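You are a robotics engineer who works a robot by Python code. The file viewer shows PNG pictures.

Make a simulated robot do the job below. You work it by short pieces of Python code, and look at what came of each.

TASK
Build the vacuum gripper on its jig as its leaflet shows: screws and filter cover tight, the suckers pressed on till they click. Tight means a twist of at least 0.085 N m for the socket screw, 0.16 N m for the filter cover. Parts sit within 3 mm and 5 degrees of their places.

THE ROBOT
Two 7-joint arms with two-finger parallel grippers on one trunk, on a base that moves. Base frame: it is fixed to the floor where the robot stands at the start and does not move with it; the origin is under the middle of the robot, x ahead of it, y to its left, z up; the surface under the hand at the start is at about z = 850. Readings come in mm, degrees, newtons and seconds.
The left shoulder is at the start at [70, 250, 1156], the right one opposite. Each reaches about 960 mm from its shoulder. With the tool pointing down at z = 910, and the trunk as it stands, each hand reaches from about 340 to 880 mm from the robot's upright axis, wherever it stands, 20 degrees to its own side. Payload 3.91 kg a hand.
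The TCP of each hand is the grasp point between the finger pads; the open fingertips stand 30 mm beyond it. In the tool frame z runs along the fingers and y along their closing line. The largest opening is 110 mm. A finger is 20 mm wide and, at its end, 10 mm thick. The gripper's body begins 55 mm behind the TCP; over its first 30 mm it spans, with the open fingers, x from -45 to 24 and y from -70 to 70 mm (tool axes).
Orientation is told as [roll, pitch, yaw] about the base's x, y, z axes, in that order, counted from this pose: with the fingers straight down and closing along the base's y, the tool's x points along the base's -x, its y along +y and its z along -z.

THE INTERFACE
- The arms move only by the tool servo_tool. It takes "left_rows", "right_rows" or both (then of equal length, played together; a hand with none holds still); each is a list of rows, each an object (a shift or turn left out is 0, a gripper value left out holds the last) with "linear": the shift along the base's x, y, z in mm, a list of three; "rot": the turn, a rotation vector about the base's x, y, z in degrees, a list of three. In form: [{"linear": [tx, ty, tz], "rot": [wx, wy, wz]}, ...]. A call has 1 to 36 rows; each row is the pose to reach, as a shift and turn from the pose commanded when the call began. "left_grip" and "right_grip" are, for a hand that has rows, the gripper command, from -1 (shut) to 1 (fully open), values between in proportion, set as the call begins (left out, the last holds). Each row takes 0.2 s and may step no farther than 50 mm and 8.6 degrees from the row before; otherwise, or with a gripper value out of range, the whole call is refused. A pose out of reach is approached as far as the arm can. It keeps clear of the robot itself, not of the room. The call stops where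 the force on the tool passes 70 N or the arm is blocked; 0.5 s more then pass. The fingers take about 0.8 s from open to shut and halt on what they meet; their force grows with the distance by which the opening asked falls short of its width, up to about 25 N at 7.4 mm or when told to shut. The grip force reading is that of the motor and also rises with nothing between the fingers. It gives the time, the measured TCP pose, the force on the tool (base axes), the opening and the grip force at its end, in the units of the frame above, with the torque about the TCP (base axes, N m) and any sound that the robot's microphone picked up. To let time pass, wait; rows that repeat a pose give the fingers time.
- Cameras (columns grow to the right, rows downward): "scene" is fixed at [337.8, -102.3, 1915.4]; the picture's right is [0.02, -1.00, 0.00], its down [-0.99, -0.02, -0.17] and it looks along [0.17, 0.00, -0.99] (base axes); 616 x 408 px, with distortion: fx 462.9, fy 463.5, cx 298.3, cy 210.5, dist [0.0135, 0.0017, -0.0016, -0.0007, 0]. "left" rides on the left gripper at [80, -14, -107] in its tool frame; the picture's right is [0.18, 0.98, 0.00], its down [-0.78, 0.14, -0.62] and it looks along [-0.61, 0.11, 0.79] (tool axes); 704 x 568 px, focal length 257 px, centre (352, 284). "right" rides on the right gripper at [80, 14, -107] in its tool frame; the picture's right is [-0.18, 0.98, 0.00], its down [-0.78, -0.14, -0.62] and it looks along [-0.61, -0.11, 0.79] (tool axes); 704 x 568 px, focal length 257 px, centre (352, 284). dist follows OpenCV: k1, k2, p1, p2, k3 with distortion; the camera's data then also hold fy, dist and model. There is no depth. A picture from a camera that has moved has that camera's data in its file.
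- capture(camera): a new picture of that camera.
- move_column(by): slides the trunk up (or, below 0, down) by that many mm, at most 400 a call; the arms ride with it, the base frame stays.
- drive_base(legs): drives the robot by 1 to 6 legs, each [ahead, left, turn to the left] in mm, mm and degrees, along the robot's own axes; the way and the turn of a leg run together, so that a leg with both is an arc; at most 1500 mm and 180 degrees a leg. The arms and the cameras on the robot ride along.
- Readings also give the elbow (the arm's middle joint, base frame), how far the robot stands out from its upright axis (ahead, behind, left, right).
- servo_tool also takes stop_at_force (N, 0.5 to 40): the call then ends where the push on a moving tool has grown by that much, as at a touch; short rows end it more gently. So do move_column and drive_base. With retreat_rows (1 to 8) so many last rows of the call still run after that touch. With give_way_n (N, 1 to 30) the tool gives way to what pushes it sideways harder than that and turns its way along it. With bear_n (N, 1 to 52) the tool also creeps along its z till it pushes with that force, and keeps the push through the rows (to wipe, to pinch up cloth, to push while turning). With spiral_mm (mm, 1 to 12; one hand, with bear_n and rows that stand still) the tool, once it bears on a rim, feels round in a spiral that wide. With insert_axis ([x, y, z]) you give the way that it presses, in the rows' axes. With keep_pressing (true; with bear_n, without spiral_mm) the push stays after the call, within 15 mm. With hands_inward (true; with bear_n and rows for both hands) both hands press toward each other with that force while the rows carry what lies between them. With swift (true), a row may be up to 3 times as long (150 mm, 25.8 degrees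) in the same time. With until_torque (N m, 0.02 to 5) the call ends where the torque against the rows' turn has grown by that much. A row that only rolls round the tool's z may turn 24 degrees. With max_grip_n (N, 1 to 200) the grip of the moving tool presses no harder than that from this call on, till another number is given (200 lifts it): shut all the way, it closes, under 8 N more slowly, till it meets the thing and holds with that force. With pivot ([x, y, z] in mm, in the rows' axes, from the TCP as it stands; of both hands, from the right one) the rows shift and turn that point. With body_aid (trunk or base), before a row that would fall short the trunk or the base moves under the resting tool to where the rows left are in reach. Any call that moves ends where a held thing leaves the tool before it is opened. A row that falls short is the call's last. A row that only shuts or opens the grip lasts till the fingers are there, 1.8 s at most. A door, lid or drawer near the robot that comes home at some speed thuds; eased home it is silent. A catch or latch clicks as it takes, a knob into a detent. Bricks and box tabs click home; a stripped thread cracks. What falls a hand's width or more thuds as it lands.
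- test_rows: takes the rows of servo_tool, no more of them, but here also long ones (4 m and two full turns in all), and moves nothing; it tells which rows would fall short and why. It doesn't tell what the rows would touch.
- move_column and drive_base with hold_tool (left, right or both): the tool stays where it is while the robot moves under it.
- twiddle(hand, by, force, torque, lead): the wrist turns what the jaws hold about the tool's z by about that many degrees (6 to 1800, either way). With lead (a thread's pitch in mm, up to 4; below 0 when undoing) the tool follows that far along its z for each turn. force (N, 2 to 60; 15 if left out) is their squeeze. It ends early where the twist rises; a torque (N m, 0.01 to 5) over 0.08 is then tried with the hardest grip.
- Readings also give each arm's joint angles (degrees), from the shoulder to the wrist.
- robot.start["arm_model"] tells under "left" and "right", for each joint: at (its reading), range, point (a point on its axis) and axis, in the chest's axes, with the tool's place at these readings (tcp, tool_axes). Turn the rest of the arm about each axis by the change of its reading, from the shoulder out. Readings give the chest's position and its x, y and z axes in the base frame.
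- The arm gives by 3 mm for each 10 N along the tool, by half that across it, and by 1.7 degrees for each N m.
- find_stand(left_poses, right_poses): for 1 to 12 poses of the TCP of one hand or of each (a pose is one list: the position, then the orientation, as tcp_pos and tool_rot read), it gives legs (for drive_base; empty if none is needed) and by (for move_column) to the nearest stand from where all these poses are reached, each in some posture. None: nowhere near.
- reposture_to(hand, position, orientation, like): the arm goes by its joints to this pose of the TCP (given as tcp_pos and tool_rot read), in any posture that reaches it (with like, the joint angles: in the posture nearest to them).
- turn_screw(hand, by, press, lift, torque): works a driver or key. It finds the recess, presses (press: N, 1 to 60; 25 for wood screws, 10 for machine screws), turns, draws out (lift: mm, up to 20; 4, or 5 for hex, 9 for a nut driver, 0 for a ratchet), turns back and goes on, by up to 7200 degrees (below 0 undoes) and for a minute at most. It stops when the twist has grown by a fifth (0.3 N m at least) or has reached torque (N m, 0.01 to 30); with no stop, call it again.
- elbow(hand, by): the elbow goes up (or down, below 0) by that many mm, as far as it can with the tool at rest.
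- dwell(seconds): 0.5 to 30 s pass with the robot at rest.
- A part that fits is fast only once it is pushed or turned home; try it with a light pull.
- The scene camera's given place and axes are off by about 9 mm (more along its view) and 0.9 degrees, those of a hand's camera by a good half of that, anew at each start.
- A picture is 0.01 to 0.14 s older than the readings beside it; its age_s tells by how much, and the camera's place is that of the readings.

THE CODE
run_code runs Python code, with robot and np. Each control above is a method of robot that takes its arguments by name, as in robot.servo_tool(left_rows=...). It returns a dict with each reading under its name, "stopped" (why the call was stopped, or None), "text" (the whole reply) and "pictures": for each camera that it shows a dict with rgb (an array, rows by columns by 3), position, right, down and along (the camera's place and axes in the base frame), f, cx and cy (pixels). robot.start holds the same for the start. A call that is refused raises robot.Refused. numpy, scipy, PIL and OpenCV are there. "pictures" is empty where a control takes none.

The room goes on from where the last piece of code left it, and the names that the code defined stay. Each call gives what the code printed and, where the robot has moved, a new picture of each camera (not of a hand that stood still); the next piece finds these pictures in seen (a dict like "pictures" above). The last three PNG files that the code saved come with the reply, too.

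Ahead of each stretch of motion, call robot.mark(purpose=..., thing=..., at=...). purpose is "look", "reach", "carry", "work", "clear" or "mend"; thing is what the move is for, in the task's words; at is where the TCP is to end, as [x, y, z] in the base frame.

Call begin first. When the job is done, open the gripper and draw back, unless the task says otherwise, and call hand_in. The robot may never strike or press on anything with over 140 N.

Request:
begin()

```text
The code runs in /workdir/runs/start0.
clock: 0.0
left_tcp_pos: [691.5, 156.0, 1170.7]
left_tool_rot: [0.0, 0.1, 0.1]
left_ft_force: [-0.1, 0.9, -0.2]
left_ft_torque: [0.0, -0.03, 0.01]
left_grip_width: 109.9
left_grasp_force: 0.0
left_joint angles: [96.5, 22.7, -67.5, 69.1, 86.5, -115.3, 46.8]
left_elbow: [443.8, 386.9, 1204.8]
right_tcp_pos: [461.7, -265.6, 1161.2]
right_tool_rot: [0.1, 0.2, 0.0]
right_ft_force: [-0.3, -0.5, -0.8]
right_ft_torque: [0.02, 0.01, -0.01]
right_grip_width: 109.8
right_grasp_force: 0.2
right_joint angles: [95.9, 54.6, -64.0, 117.5, -71.6, 115.2, -112.2]
right_elbow: [315.8, -564.8, 1190.8]
trunk travel left (down, up): [-591.0, 349.0]
robot x, y, heading: [-0.0, 2.7, -0.0]
stands out: [750.0, 290.0, 472.0, 647.0]
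chest position: [5.1, -0.9, 1156.2]
chest axes: [[1.0, 0.0, -0.0042], [0.0, 1.0, 0.0007], [0.0042, -0.0007, 1.0]]
at 0 s; pictures: scene, right, left
```

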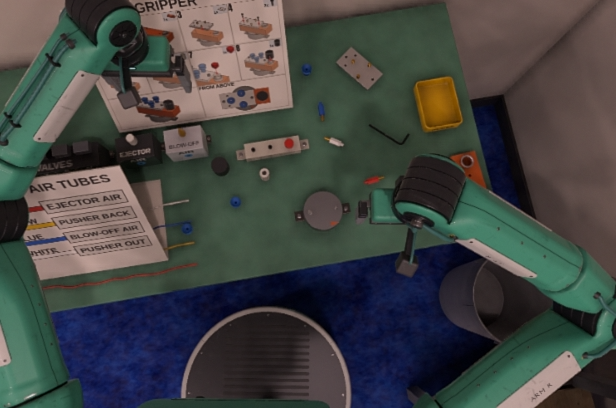

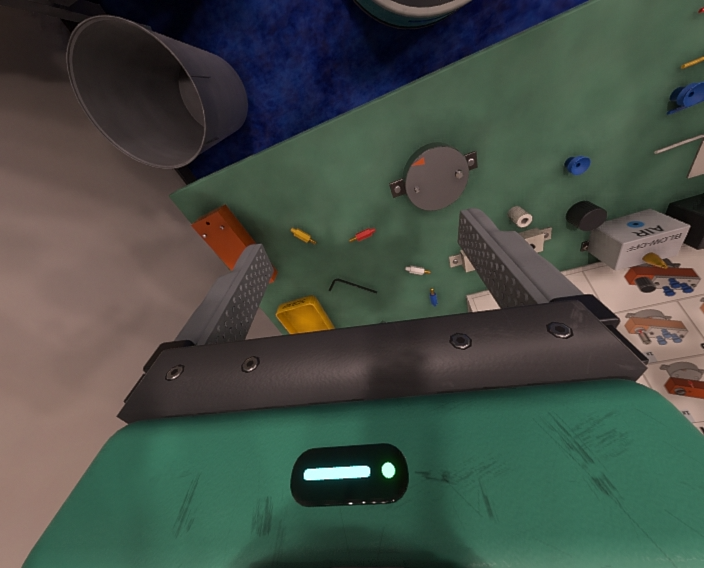

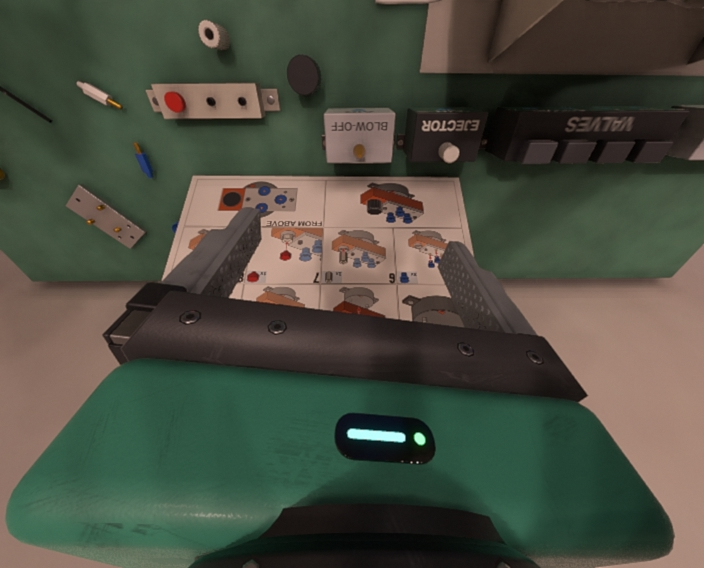

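```python
import cv2, numpy as np
from PIL import Image
print(robot.start.keys())
P=robot.start['pictures']
for k,v in P.items():
    print(k,{a:(b if a!='rgb' else b.shape) for a,b in v.items()})
print(robot.start['arm_model'])
def crop(img,box,s,name,rot=False):
    x0,y0,x1,y1=box
    c=img[y0:y1,x0:x1]
    c=cv2.resize(c,None,fx=s,fy=s,interpolation=cv2.INTER_CUBIC)
    if rot: c=c[::-1,::-1]
    Image.fromarray(np.ascontiguousarray(c)).save(name)
crop(P['scene']['rgb'],(90,0,310,140),6,'a.png')
crop(P['left']['rgb'],(150,160,490,340),4,'b.png',True)
crop(P['scene']['rgb'],(190,30,500,260),4,'c.png')
```

```text
dict_keys(['stopped', 'text', 'clock', 'left_tcp_pos', 'left_tool_rot', 'left_ft_force', 'left_ft_torque', 'left_grip_width', 'left_grasp_force', 'left_joint angles', 'left_elbow', 'right_tcp_pos', 'right_tool_rot', 'right_ft_force', 'right_ft_torque', 'right_grip_width', 'right_grasp_force', 'right_joint angles', 'right_elbow', 'trunk travel left (down, up)', 'robot x, y, heading', 'stands out', 'chest position', 'chest axes', 'pictures', 'arm_model'])
scene {'position': array([ 337.8, -102.3, 1915.4]), 'right': array([ 0.0202, -0.9998,  0.    ]), 'down': array([-0.9853, -0.0199, -0.1694]), 'along': array([ 0.1694,  0.0034, -0.9855]), 'f': 462.9, 'cx': 298.3, 'cy': 210.5, 'fy': 463.5, 'dist': array([ 0.0135,  0.0017, -0.0016, -0.0007,  0.    ]), 'model': 'radial', 'age_s': 0.028, 'rgb': (408, 616, 3)}
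right {'position': array([ 380.7, -251. , 1268.2]), 'right': array([ 0.1782,  0.984 , -0.0016]), 'down': array([ 0.7771, -0.1397,  0.6136]), 'along': array([ 0.6035, -0.1105, -0.7897]), 'f': 256.9, 'cx': 352.0, 'cy': 284.0, 'age_s': 0.027, 'rgb': (568, 704, 3)}
left {'position': array([ 612.7,  143.3, 1278.9]), 'right': array([-0.1793,  0.9838,  0.001 ]), 'down': array([0.7764, 0.1408, 0.6144]), 'along': array([ 0.6043,  0.1109, -0.789 ]), 'f': 256.9, 'cx': 352.0, 'cy': 284.0, 'age_s': 0.032, 'rgb': (568, 704, 3)}
{'left': {'at': [96.5, 22.7, -67.53, 69.09, 86.53, -115.35, 46.84], 'range': [[-66.0, 170.0], [-23.0, 147.0], [-147.0, 147.0], [2.0, 144.0], [-164.0, 164.0], [-115.0, 115.0], [-172.0, 172.0]], 'point': [[65.1, 175.2, 0.5], [65.1, 250.8, 0.4], [175.1, 297.1, 13.4], [437.8, 388.1, 52.1], [525.6, 323.5, 102.3], [680.6, 157.8, 211.2], [681.0, 157.8, 156.2]], 'axis': [[0.0, -1.0, 0.0007], [-0.1174, 0.0007, 0.9931], [-0.9162, -0.386, -0.108], [0.255, -0.3532, -0.9001], [-0.6158, 0.6584, -0.4328], [-0.7287, -0.6848, -0.0048], [-0.0071, 0.0004, 1.0]], 'slides': [False, False, False, False, False, False, False], 'tcp': [681.9, 157.7, 21.2], 'tool_axes': [[-1.0, -0.0011, -0.0071], [-0.0011, 1.0, -0.0004], [0.0071, -0.0004, -1.0]]}, 'right': {'at': [95.91, 54.62, -63.99, 117.46, -71.57, 115.18, -112.25], 'range': [[-66.0, 170.0], [-23.0, 147.0], [-147.0, 147.0], [2.0, 144.0], [-164.0, 164.0], [-115.0, 115.0], [-172.0, 172.0]], 'point': [[65.1, -173.6, 0.7], [65.1, -249.2, 0.8], [134.2, -347.1, 8.3], [309.0, -564.9, 36.1], [365.7, -475.4, 92.6], [451.1, -264.6, 200.1], [451.5, -264.6, 145.1]], 'axis': [[0.0, -1.0, 0.0007], [0.1072, -0.0007, -0.9942], [0.5756, -0.8153, 0.0626], [-0.4518, -0.2533, 0.8554], [0.3393, 0.838, 0.4274], [-0.9256, 0.3785, -0.0072], [0.0074, -0.0008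, -1.0]], 'slides': [False, False, False, False, False, False, False], 'tcp': [452.5, -264.7, 10.1], 'tool_axes': [[-1.0, -0.0002, -0.0074], [-0.0002, 1.0, -0.0008], [0.0074, -0.0008, -1.0]]}}
at 0 s; pictures: a.png, b.png, c.png
```

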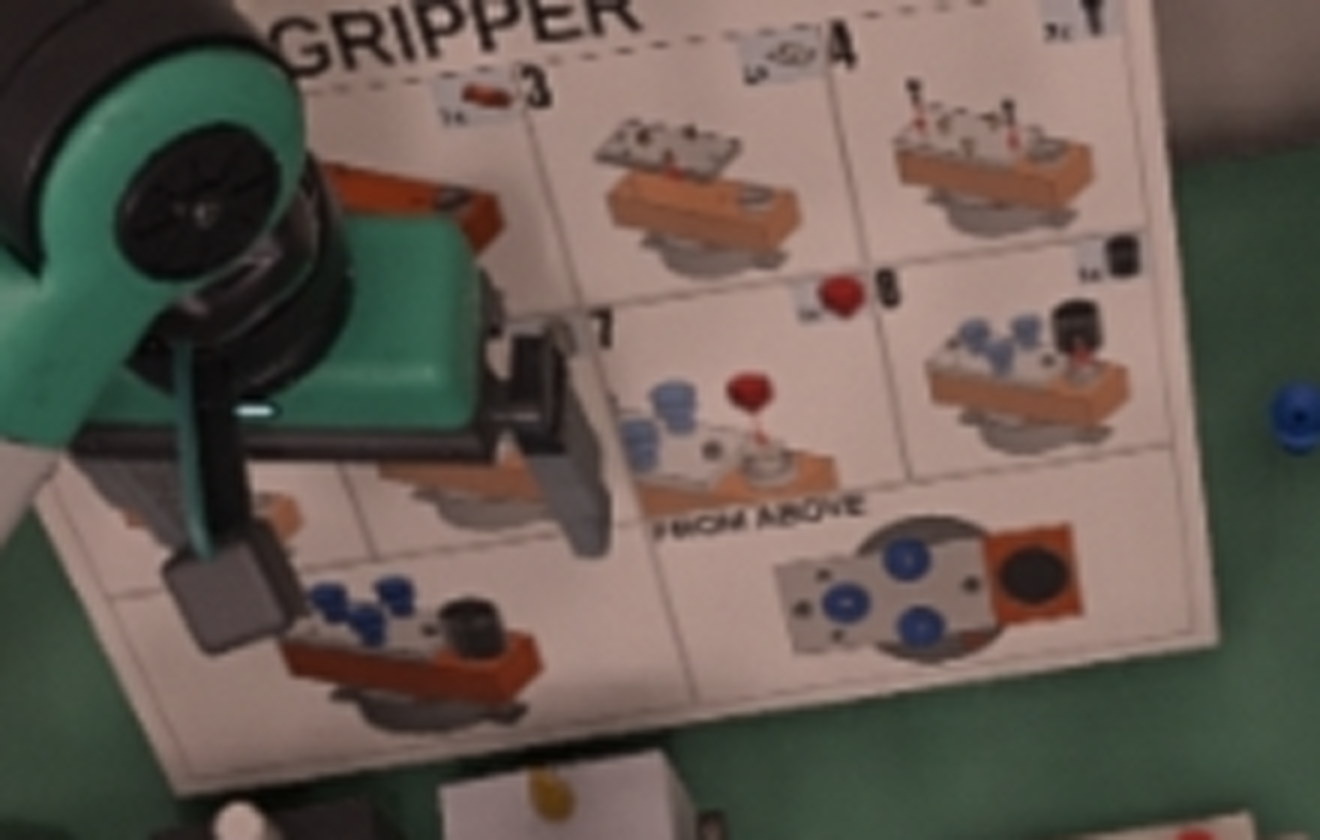

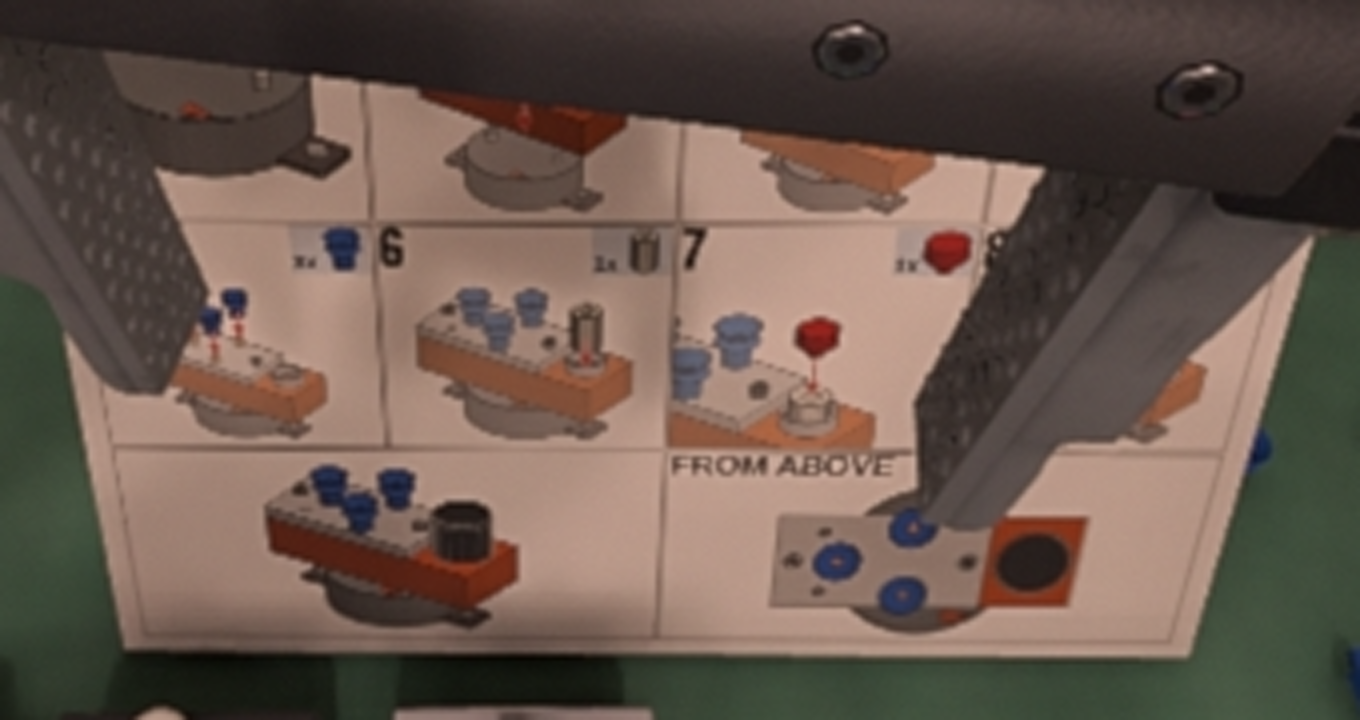

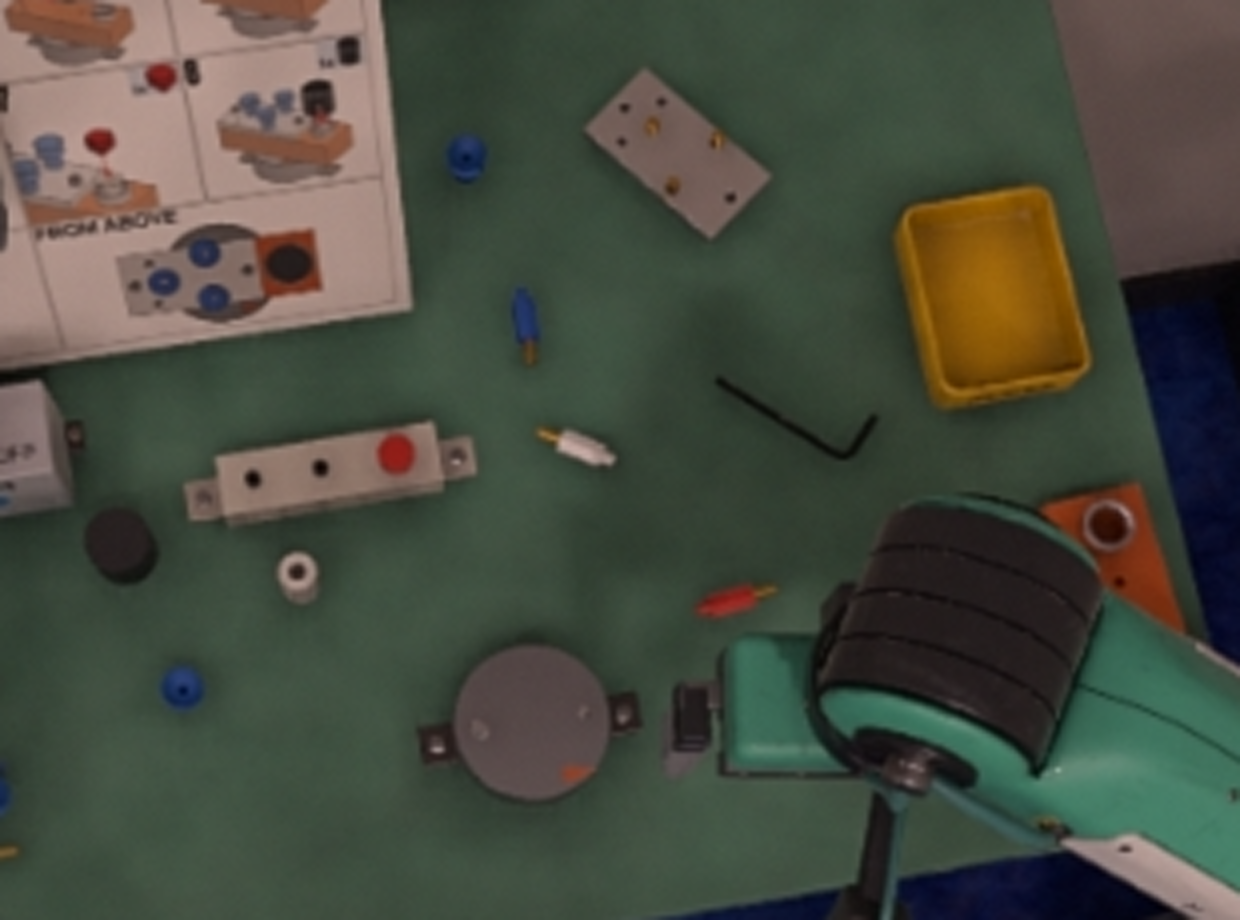

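```python
def cap(cam,n=6):
    ims=[]
    for i in range(n):
        r=robot.capture(camera=cam)
        p=r['pictures'][cam]
        ims.append(p['rgb'].astype(np.float32))
    q=dict(p); q['rgb']=np.clip(np.mean(ims,0),0,255).astype(np.uint8); q['f32']=np.mean(ims,0)
    q['rd']={k:v for k,v in r.items() if k not in('pictures','text')}
    return q
S0=cap('scene',8); R0=cap('right',8); L0=cap('left',8)
print(R0['rd'])
def crop(img,box,s,name,rot=False,gain=1.0,gamma=1.0):
    x0,y0,x1,y1=box
    c=img[max(y0,0):y1,max(x0,0):x1].astype(np.float32)
    c=cv2.resize(c,None,fx=s,fy=s,interpolation=cv2.INTER_CUBIC)
    c=np.clip(255*(np.clip(c*gain,0,255)/255)**gamma,0,255).astype(np.uint8)
    if rot: c=c[::-1,::-1]
    Image.fromarray(np.ascontiguousarray(c)).save(name)
crop(R0['f32'],(170,120,500,340),4,'a.png',True,1.3)
crop(R0['f32'],(440,120,704,420),4,'b.png',True,1.3)
crop(L0['f32'],(0,0,340,270),4,'c.png',True,1.3)
```

```text
{'stopped': None, 'taken': ''}
at 0 s; pictures: a.png, b.png, c.png
```

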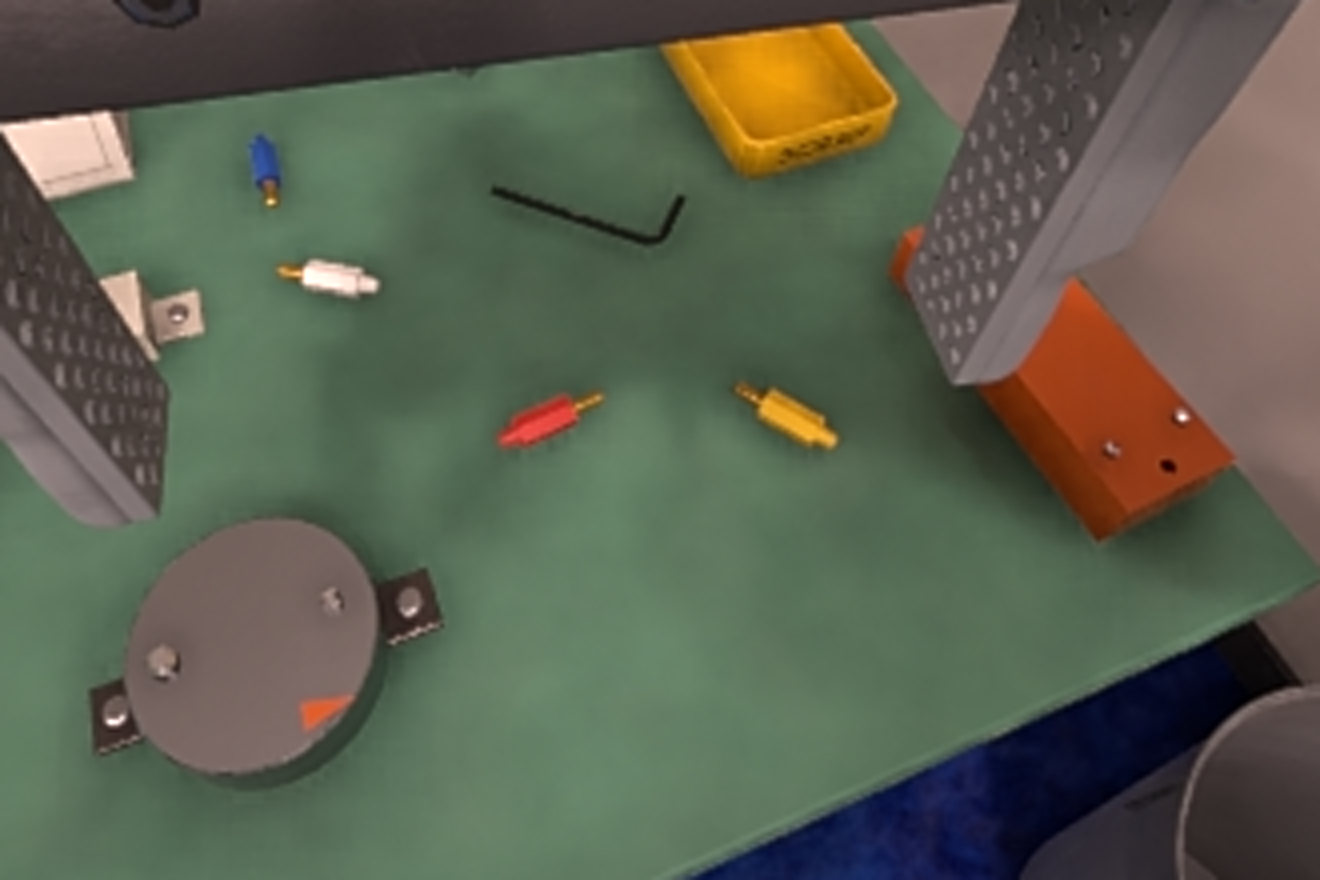

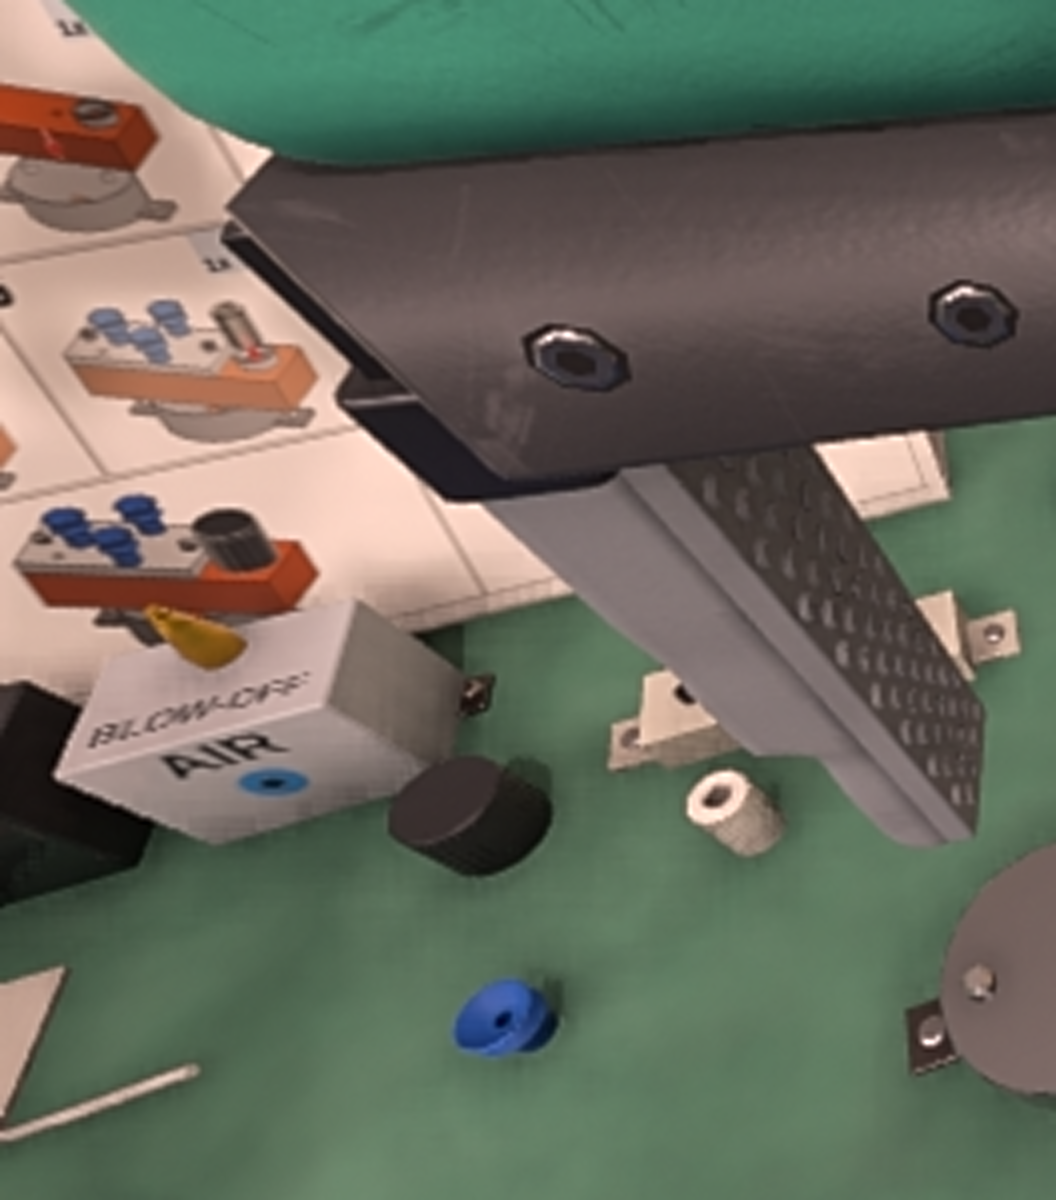

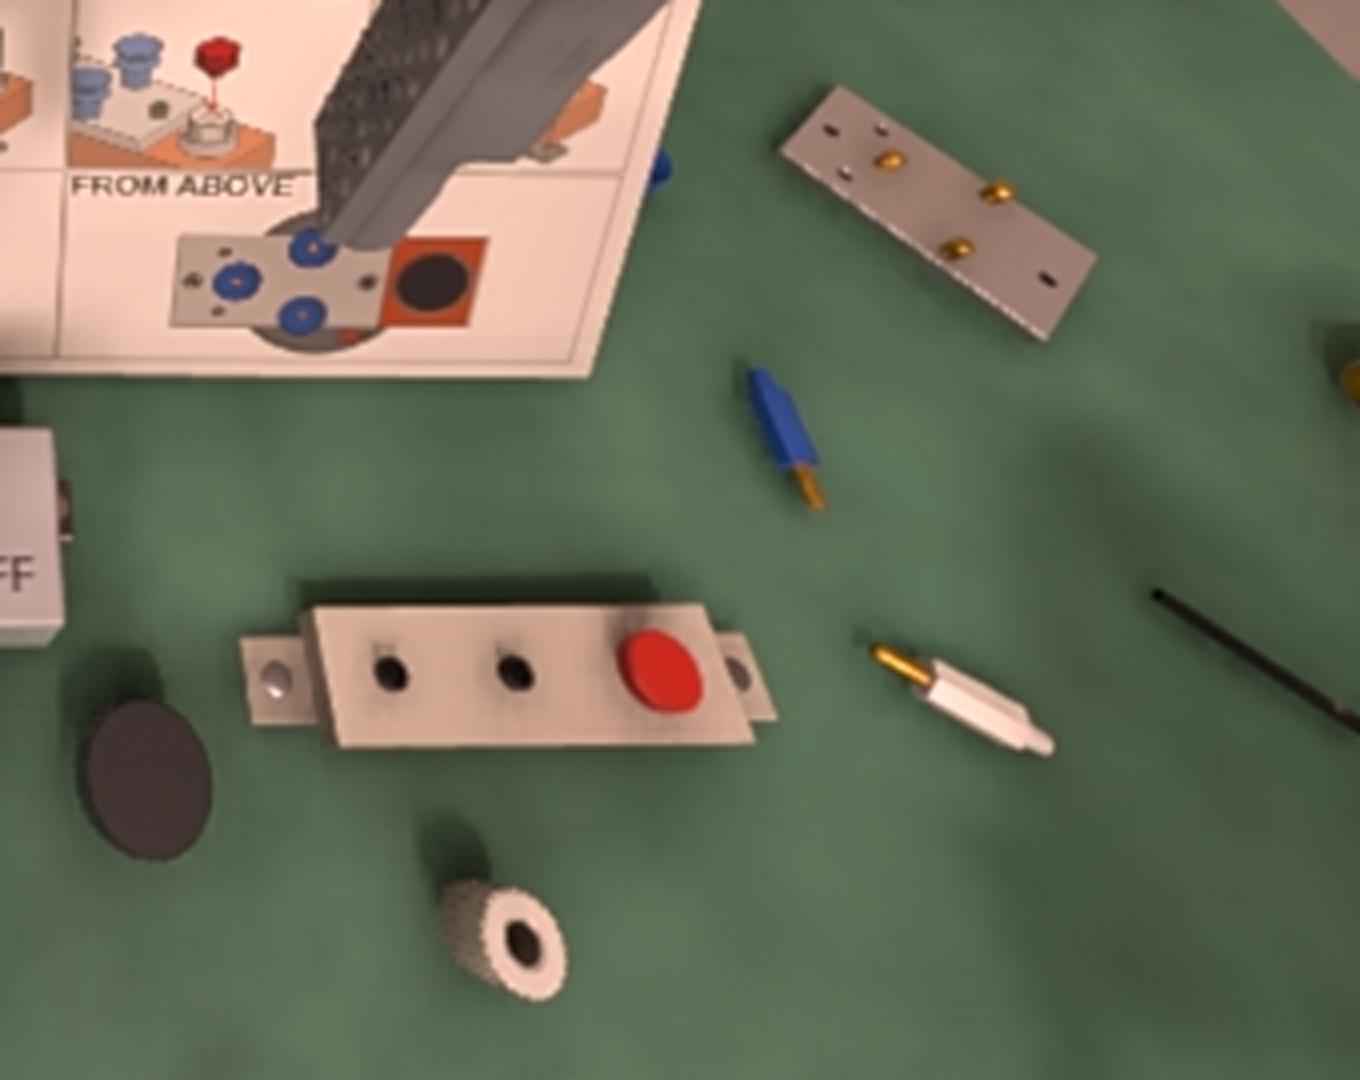

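```python
from scipy.spatial.transform import Rotation as Rot
np.set_printoptions(precision=2,suppress=True,linewidth=160)
def ray(p,u,v):
    if 'dist' in p:
        K=np.array([[p['f'],0,p['cx']],[0,p['fy'],p['cy']],[0,0,1]])
        x,y=cv2.undistortPoints(np.array([[[u,v]]],float),K,np.array(p['dist']))[0,0]
    else:
        x=(u-p['cx'])/p['f']; y=(v-p['cy'])/p['f']
    d=x*np.array(p['right'])+y*np.array(p['down'])+np.array(p['along'])
    return np.array(p['position'],float),d/np.linalg.norm(d)
def onz(p,u,v,z):
    o,d=ray(p,u,v); return o+d*(z-o[2])/d[2]
def tri(obs):
    A=np.zeros((3,3));b=np.zeros(3);rs=[]
    for p,u,v in obs:
        o,d=ray(p,u,v);M=np.eye(3)-np.outer(d,d);A+=M;b+=M@o;rs.append((o,M))
    X=np.linalg.solve(A,b)
    return X,np.array([np.linalg.norm(M@(X-o)) for o,M in rs])
def proj(p,X):
    X=np.atleast_2d(X)-np.array(p['position'])
    c=np.stack([X@p['right'],X@p['down'],X@p['along']],1)
    if 'dist' in p:
        K=np.array([[p['f'],0,p['cx']],[0,p['fy'],p['cy']],[0,0,1]])
        return cv2.projectPoints(c,np.zeros(3),np.zeros(3),K,np.array(p['dist']))[0][:,0]
    return np.stack([p['cx']+p['f']*c[:,0]/c[:,2],p['cy']+p['f']*c[:,1]/c[:,2]],1)
def unc(box,s,x,y,rot=False):
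    x0,y0,x1,y1=box
    if rot: return (x1-(x+.5)/s-.5, y1-(y+.5)/s-.5)
    return (x0+(x+.5)/s-.5,y0+(y+.5)/s-.5)
sc=lambda x,y:(S0,)+unc((190,30,500,260),4,x,y)
ra=lambda x,y:(R0,)+unc((170,120,500,340),4,x,y,True)
rb=lambda x,y:(R0,)+unc((440,120,704,420),4,x,y,True)
lc=lambda x,y:(L0,)+unc((0,0,340,270),4,x,y,True)
T={'pinL':[sc(480,731),ra(163,658)],'pinS':[sc(584,712),ra(332,598)],
'jigboltL':[sc(437,745),ra(115,712)],'jigboltR':[sc(624,713),ra(410,601)],
'rackboltR':[sc(458,457),ra(178,314),lc(738,675)],'rackboltL':[sc(204,500),rb(630,738),lc(275,680)],
'filter':[sc(297,571),rb(717,796),lc(523,943)],'cover':[sc(118,541),rb(447,802),lc(148,780)],
'screw1':[sc(253,479),lc(392,675)],'screw2':[sc(320,467),lc(517,673)],'red':[sc(396,453),lc(662,671)],
'suck1':[sc(182,686),rb(500,1018)],
'plc1':[sc(645,67),lc(840,86)],'plc2':[sc(585,130),lc(780,148)],'plc3':[sc(711,238),lc(1046,338)],'plc4':[sc(772,176),lc(1097,258)],
'keytip':[sc(718,380),ra(493,190),lc(1155,594)],'keyshort':[sc(875,416),ra(682,197)],
'whitetip':[sc(537,432),ra(278,271),lc(872,650)],'bluetip':[sc(531,364),ra(271,206),lc(820,510)]}
for k,o in T.items(): print(k,*tri(o))
for n,(x,y) in dict(c1=(1110,512),c2=(1236,460),hole=(1168,466),p1=(1110,448),p2=(1181,415)).items():
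    print(n,onz(*ra(x,y),880))
print(onz(*ra(1100,541),850))
for n,(x,y) in dict(c1=(1040,507),c2=(1140,484),port=(1108,525),hole=(1120,582)).items():
    print(n,onz(*sc(x,y),880))
print(np.abs(robot.capture(camera='right')['pictures']['right']['rgb'].astype(int)-robot.capture(camera='right')['pictures']['right']['rgb']).mean())
```

```text
pinL [ 508.04 -123.29  889.95] [2.44 2.44]
pinS [ 521.04 -181.49  883.39] [2.89 2.89]
jigboltL [502.12 -98.93 864.08] [4.06 4.06]
jigboltR [ 526.17 -206.75  851.62] [3.57 3.57]
rackboltR [ 676.42 -108.96  860.27] [2.81 3.47 1.27]
rackboltL [646.85  41.42 862.97] [2.82 3.46 0.71]
filter [597.64 -17.54 889.27] [3.1 3.7 0.7]
cover [613.54  85.25 889.23] [2.71 3.66 0.96]
screw1 [654.89   9.64 883.63] [1.33 1.33]
screw2 [662.6  -28.88 883.87] [1.5 1.5]
red [671.18 -72.73 885.66] [1.63 1.63]
suck1 [530.73  47.07 876.86] [4.43 4.43]
plc1 [ 925.89 -219.88  861.58] [2.81 2.81]
plc2 [ 885.97 -183.2   860.74] [1.43 1.43]
plc3 [ 815.7  -259.1   863.58] [2.18 2.18]
plc4 [ 856.37 -296.57  862.  ] [2.61 2.61]
keytip [ 729.61 -264.    853.57] [2.79 2.18 1.26]
keyshort [ 717.59 -362.86  837.29] [0.67 0.67]
whitetip [ 692.4  -155.26  860.63] [3.06 3.03 1.03]
bluetip [ 734.16 -151.5   860.85] [3.27 3.12 1.35]
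c1 [ 499.12 -480.7   880.  ]
c2 [ 510.37 -541.66  880.  ]
hole [ 512.88 -513.13  880.  ]
p1 [ 524.34 -493.85  880.  ]
p2 [ 532.92 -530.28  880.  ]
[ 497.39 -488.3   850.  ]
c1 [ 649.44 -446.12  880.  ]
c2 [ 664.25 -504.33  880.  ]
port [ 639.41 -484.9   880.  ]
hole [ 605.76 -490.43  880.  ]
8.692672488529663
at 0 s; pictures: none, as the robot has not moved
```

```python
import time
t=time.time(); S0=cap('scene',30); R0=cap('right',20); L0=cap('left',20); print(time.time()-t)
def sharp(img,s=1.0,a=1.0):
    return img+a*(img-cv2.GaussianBlur(img,(0,0),s))
crop(sharp(S0['f32'],1,1.2),(170,0,300,120),9,'a.png',False,1.3)
crop(sharp(L0['f32'],1,1.0),(190,170,330,290),9,'b.png',True,1.2)
crop(sharp(L0['f32'],1,1.0),(320,220,480,335),9,'c.png',True,1.3)
```

```text
22.033074378967285
at 0 s; pictures: a.png, b.png, c.png
```

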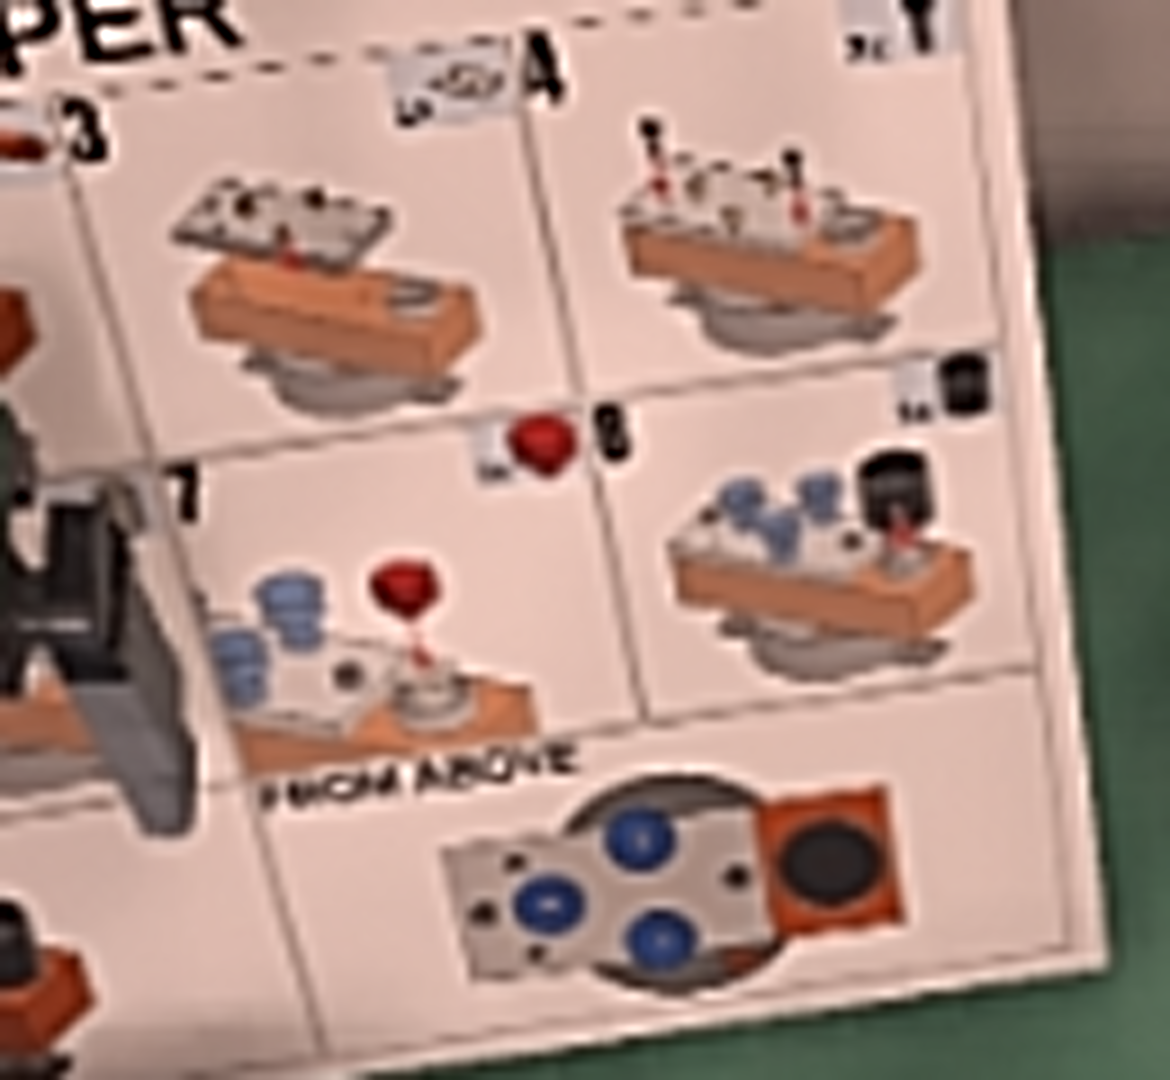

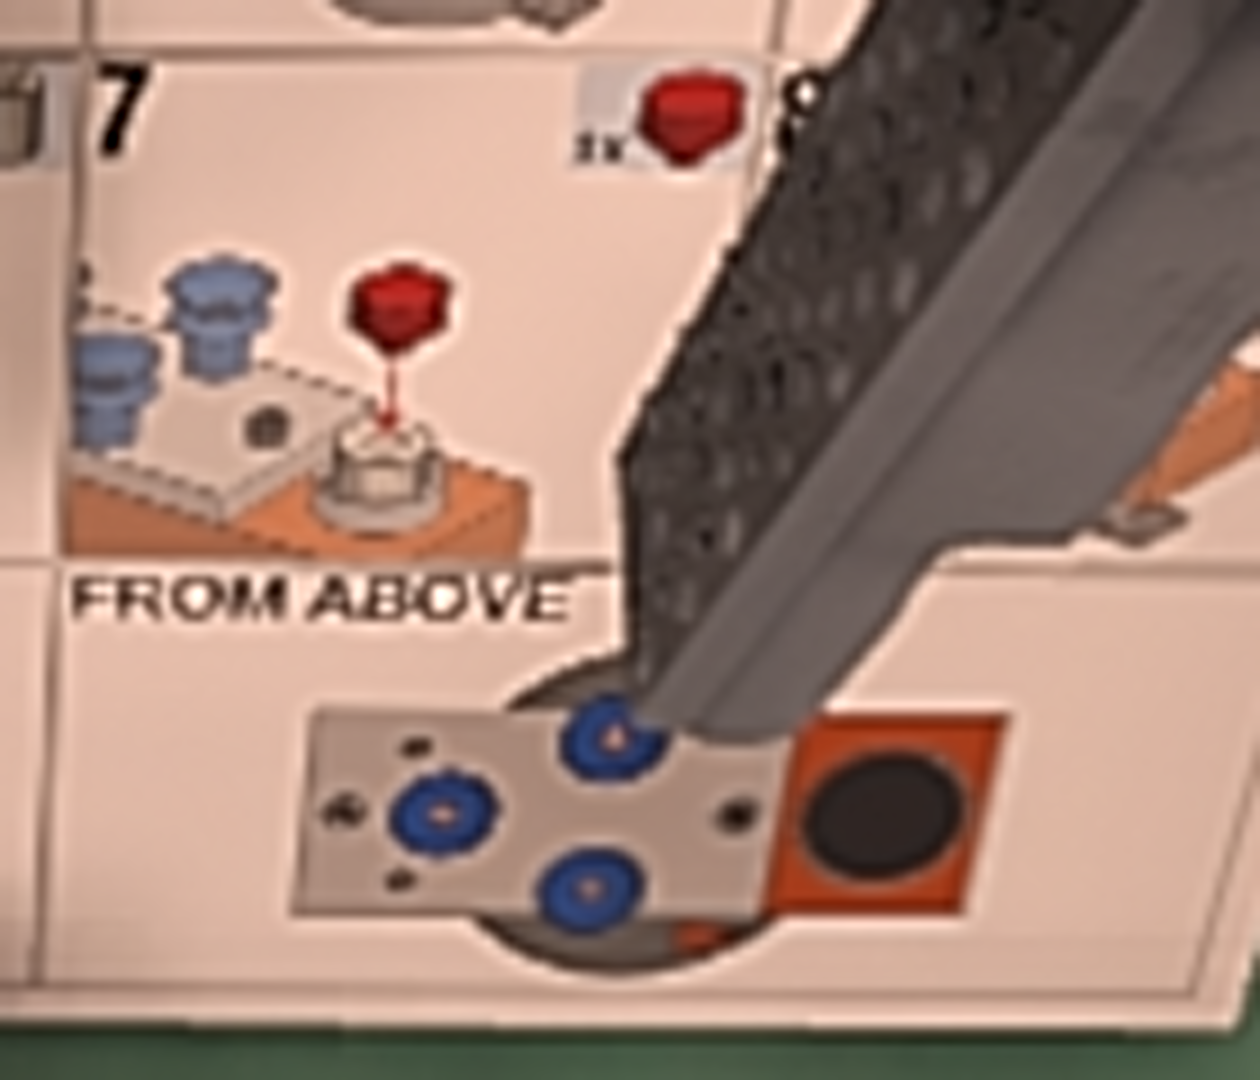

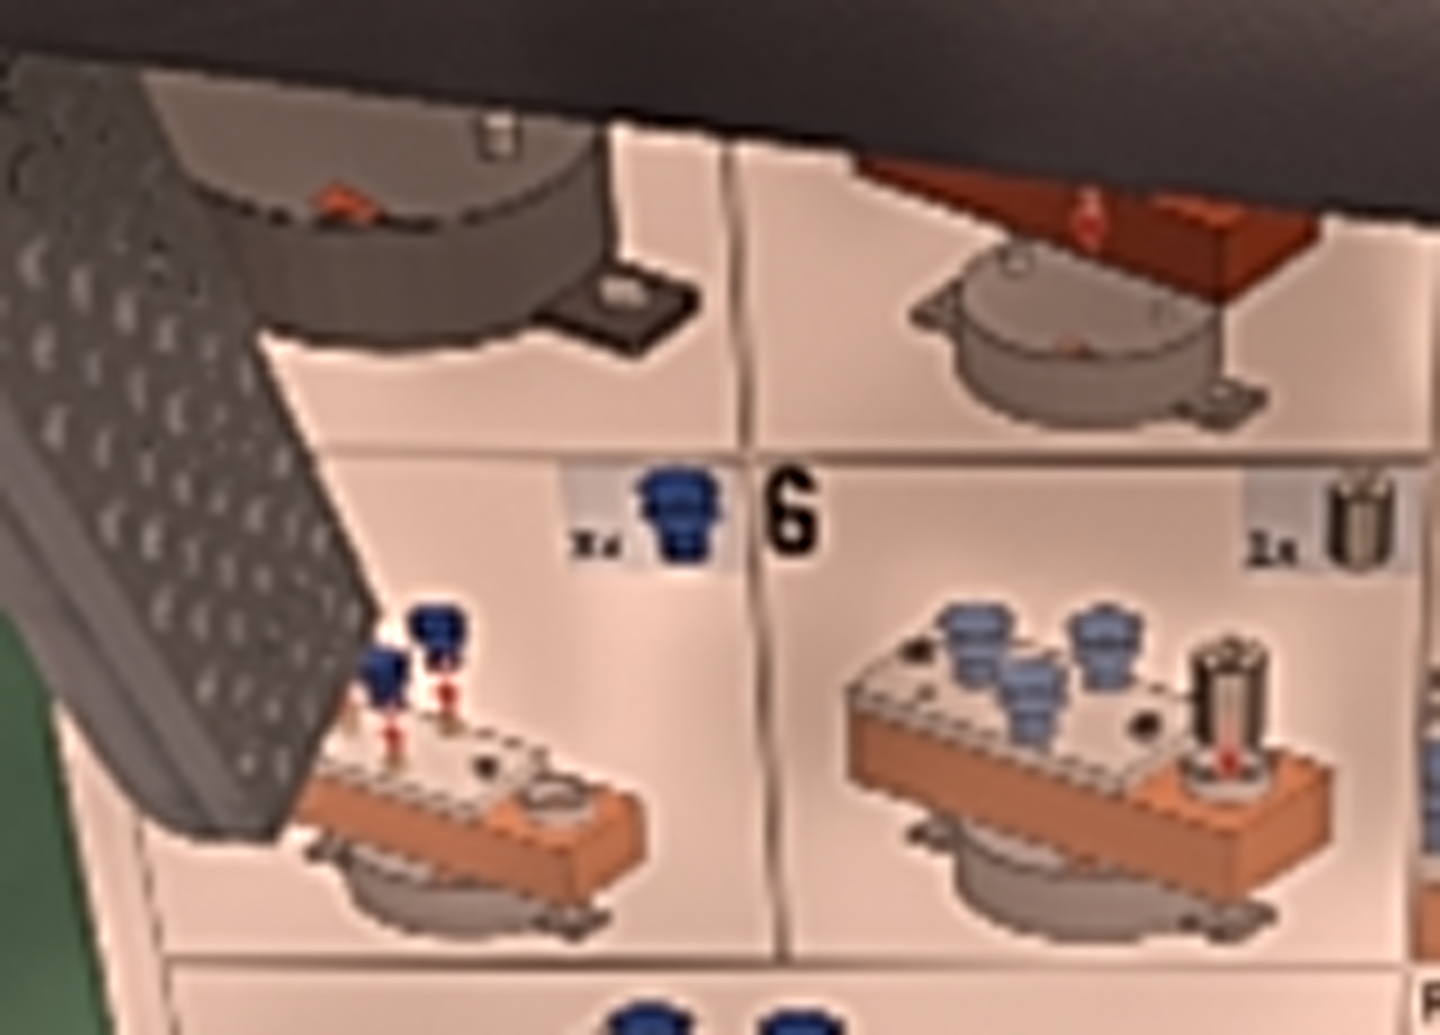

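```python
from scipy.spatial.transform import Slerp
RZ0=np.diag([-1.,1,-1])
def Rm(rpy): return Rot.from_euler('xyz',rpy,degrees=True).as_matrix()@RZ0
ST={k:v for k,v in robot.start.items() if k not in('pictures','arm_model')}
def upd(r,h=None,show=True):
    ST.update({k:v for k,v in r.items() if k!='pictures'})
    if show:
        for hh in ([h] if h else ['left','right']):
            print(hh,'t',r.get('clock'),'stop',r['stopped'],'pos',r[hh+'_tcp_pos'],'rot',r[hh+'_tool_rot'],'F',r[hh+'_ft_force'],'T',r[hh+'_ft_torque'],'w',r[hh+'_grip_width'],'gf',r[hh+'_grasp_force'],'q',r[hh+'_joint angles'])
        ex={k:v for k,v in r.items() if k not in robot.start}
        if ex: print('   extra',ex)
    return r
def pose(h): return np.array(ST[h+'_tcp_pos'],float),np.array(ST[h+'_tool_rot'],float)
def mkrows(h,wps,vmax=42,wmax=7.8,n=None,blend=25):
    # wps: list of (pos,rpy); smooth path with rounded corners
    p0,e0=pose(h)
    pts=[np.r_[p0,e0]]
    for p,e in wps:
        e=np.array(pts[-1][3:] if e is None else e,float)
        pts.append(np.r_[np.array(p,float),e])
    pts=np.array(pts)
    pts[0,5]+=360*np.round((pts[1,5]-pts[0,5])/360)
    seg=[max(np.linalg.norm(b[:3]-a[:3])/vmax,np.linalg.norm(b[3:]-a[3:])/wmax,1e-3) for a,b in zip(pts[:-1],pts[1:])]
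    s=np.r_[0,np.cumsum(seg)]; N=2000; ss=np.linspace(0,s[-1],N)
    D=np.stack([np.interp(ss,s,pts[:,i]) for i in range(6)],1)
    k=int(min(blend/vmax,min(seg)*0.9)/s[-1]*N) if len(seg)>1 else 0
    if k>1:
        pad=np.r_[2*D[0]-D[k:0:-1],D,2*D[-1]-D[-2:-k-2:-1]]
        ker=np.ones(2*k+1)/(2*k+1)
        D=np.stack([np.convolve(pad[:,i],ker,'valid') for i in range(6)],1)
    if n is None: n=int(np.ceil(s[-1]+(2 if s[-1]>1 else 1)))
    a=min(2.0,n/2); t=np.arange(1,n+1.); v=1/(n-a)
    u=np.where(t<a,v*t*t/(2*a),np.where(t>n-a,1-v*(n-t)**2/(2*a),v*(t-a/2)))
    Q=np.stack([np.interp(u*s[-1],ss,D[:,i]) for i in range(6)],1)
    R0_=Rot.from_euler('xyz',e0,degrees=True)
    return [{'linear':(q[:3]-p0).round(3).tolist(),'rot':(Rot.from_euler('xyz',q[3:],degrees=True)*R0_.inv()).as_rotvec(degrees=True).round(3).tolist()} for q in Q]
def gcmd(w): return float(np.clip(w/55-1,-1,1))
def go(h,wps,w=None,vmax=42,wmax=7.8,n=None,blend=25,**kw):
    rows=mkrows(h,wps,vmax,wmax,n,blend)
    a={h+'_rows':rows}
    if w is not None: a[h+'_grip']=gcmd(w)
    return upd(robot.servo_tool(**a,**kw),h)
def test(h,wps,**k):
    r=robot.test_rows(**{h+'_rows':mkrows(h,wps,**k)}); print(r['text'])
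VIEWS={}
def view(name,h,n=10):
    q=cap(h,n); q['cam']=h
    if h!='scene': q['tcp'],q['rpy']=pose(h); q['w']=ST[h+'_grip_width']
    VIEWS[name]=q; return q
for nme,q,h in(('S0',S0,'scene'),('R0',R0,'right'),('L0',L0,'left')):
    q['cam']=h
    if h!='scene': q['tcp'],q['rpy']=pose(h); q['w']=ST[h+'_grip_width']
    VIEWS[nme]=q
wp=[([572,-493,985],[0,0,13])]
test('right',wp)
robot.mark(purpose='reach',thing='gripper body',at=[578,-492,895])
r=go('right',wp,w=90)
print(r['text'])
R1=view('R1','right'); S1=view('S1','scene')
crop(R1['f32'],(170,0,540,340),3.5,'a.png',True,1.2)
```

```text
every row is in reach
right t 3.3 stop None pos [570.9, -493.0, 984.9] rot [-0.2, -0.4, 13.0] F [-0.2, -0.6, 0.1] T [-0.03, -0.01, 0.01] w 90.2 gf 0.0 q [86.8, 70.8, -82.5, 94.7, -91.1, 94.0, -169.2]
   extra {"right joints allow a turn about the tool's z of": [340.0, 0.0]}
clock: 3.3
left_tcp_pos: [691.2, 155.6, 1170.9]
left_tool_rot: [0.0, 0.1, 0.1]
left_ft_force: [-0.3, 0.1, 0.7]
left_ft_torque: [-0.02, 0.01, -0.03]
left_grip_width: 109.9
left_grasp_force: 0.0
left_joint angles: [96.5, 22.7, -67.5, 69.0, 86.6, -115.4, 46.8]
left_elbow: [443.8, 386.9, 1204.8]
right_tcp_pos: [570.9, -493.0, 984.9]
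right_tool_rot: [-0.2, -0.4, 13.0]
right_ft_force: [-0.2, -0.6, 0.1]
right_ft_torque: [-0.03, -0.01, 0.01]
right_grip_width: 90.2
right_grasp_force: 0.0
right_joint angles: [86.8, 70.8, -82.5, 94.7, -91.1, 94.0, -169.2]
right_elbow: [217.5, -620.6, 1148.9]
right joints allow a turn about the tool's z of: [340.0, 0.0]
trunk travel left (down, up): [-591.0, 349.0]
robot x, y, heading: [-0.0, 2.7, -0.0]
stands out: [750.0, 290.0, 472.0, 693.0]
chest position: [4.6, -1.4, 1154.9]
chest axes: [[1.0, 0.0, -0.004], [0.0, 1.0, 0.0012], [0.004, -0.0012, 1.0]]
at 3 s; pictures: scene, right, a.png
```

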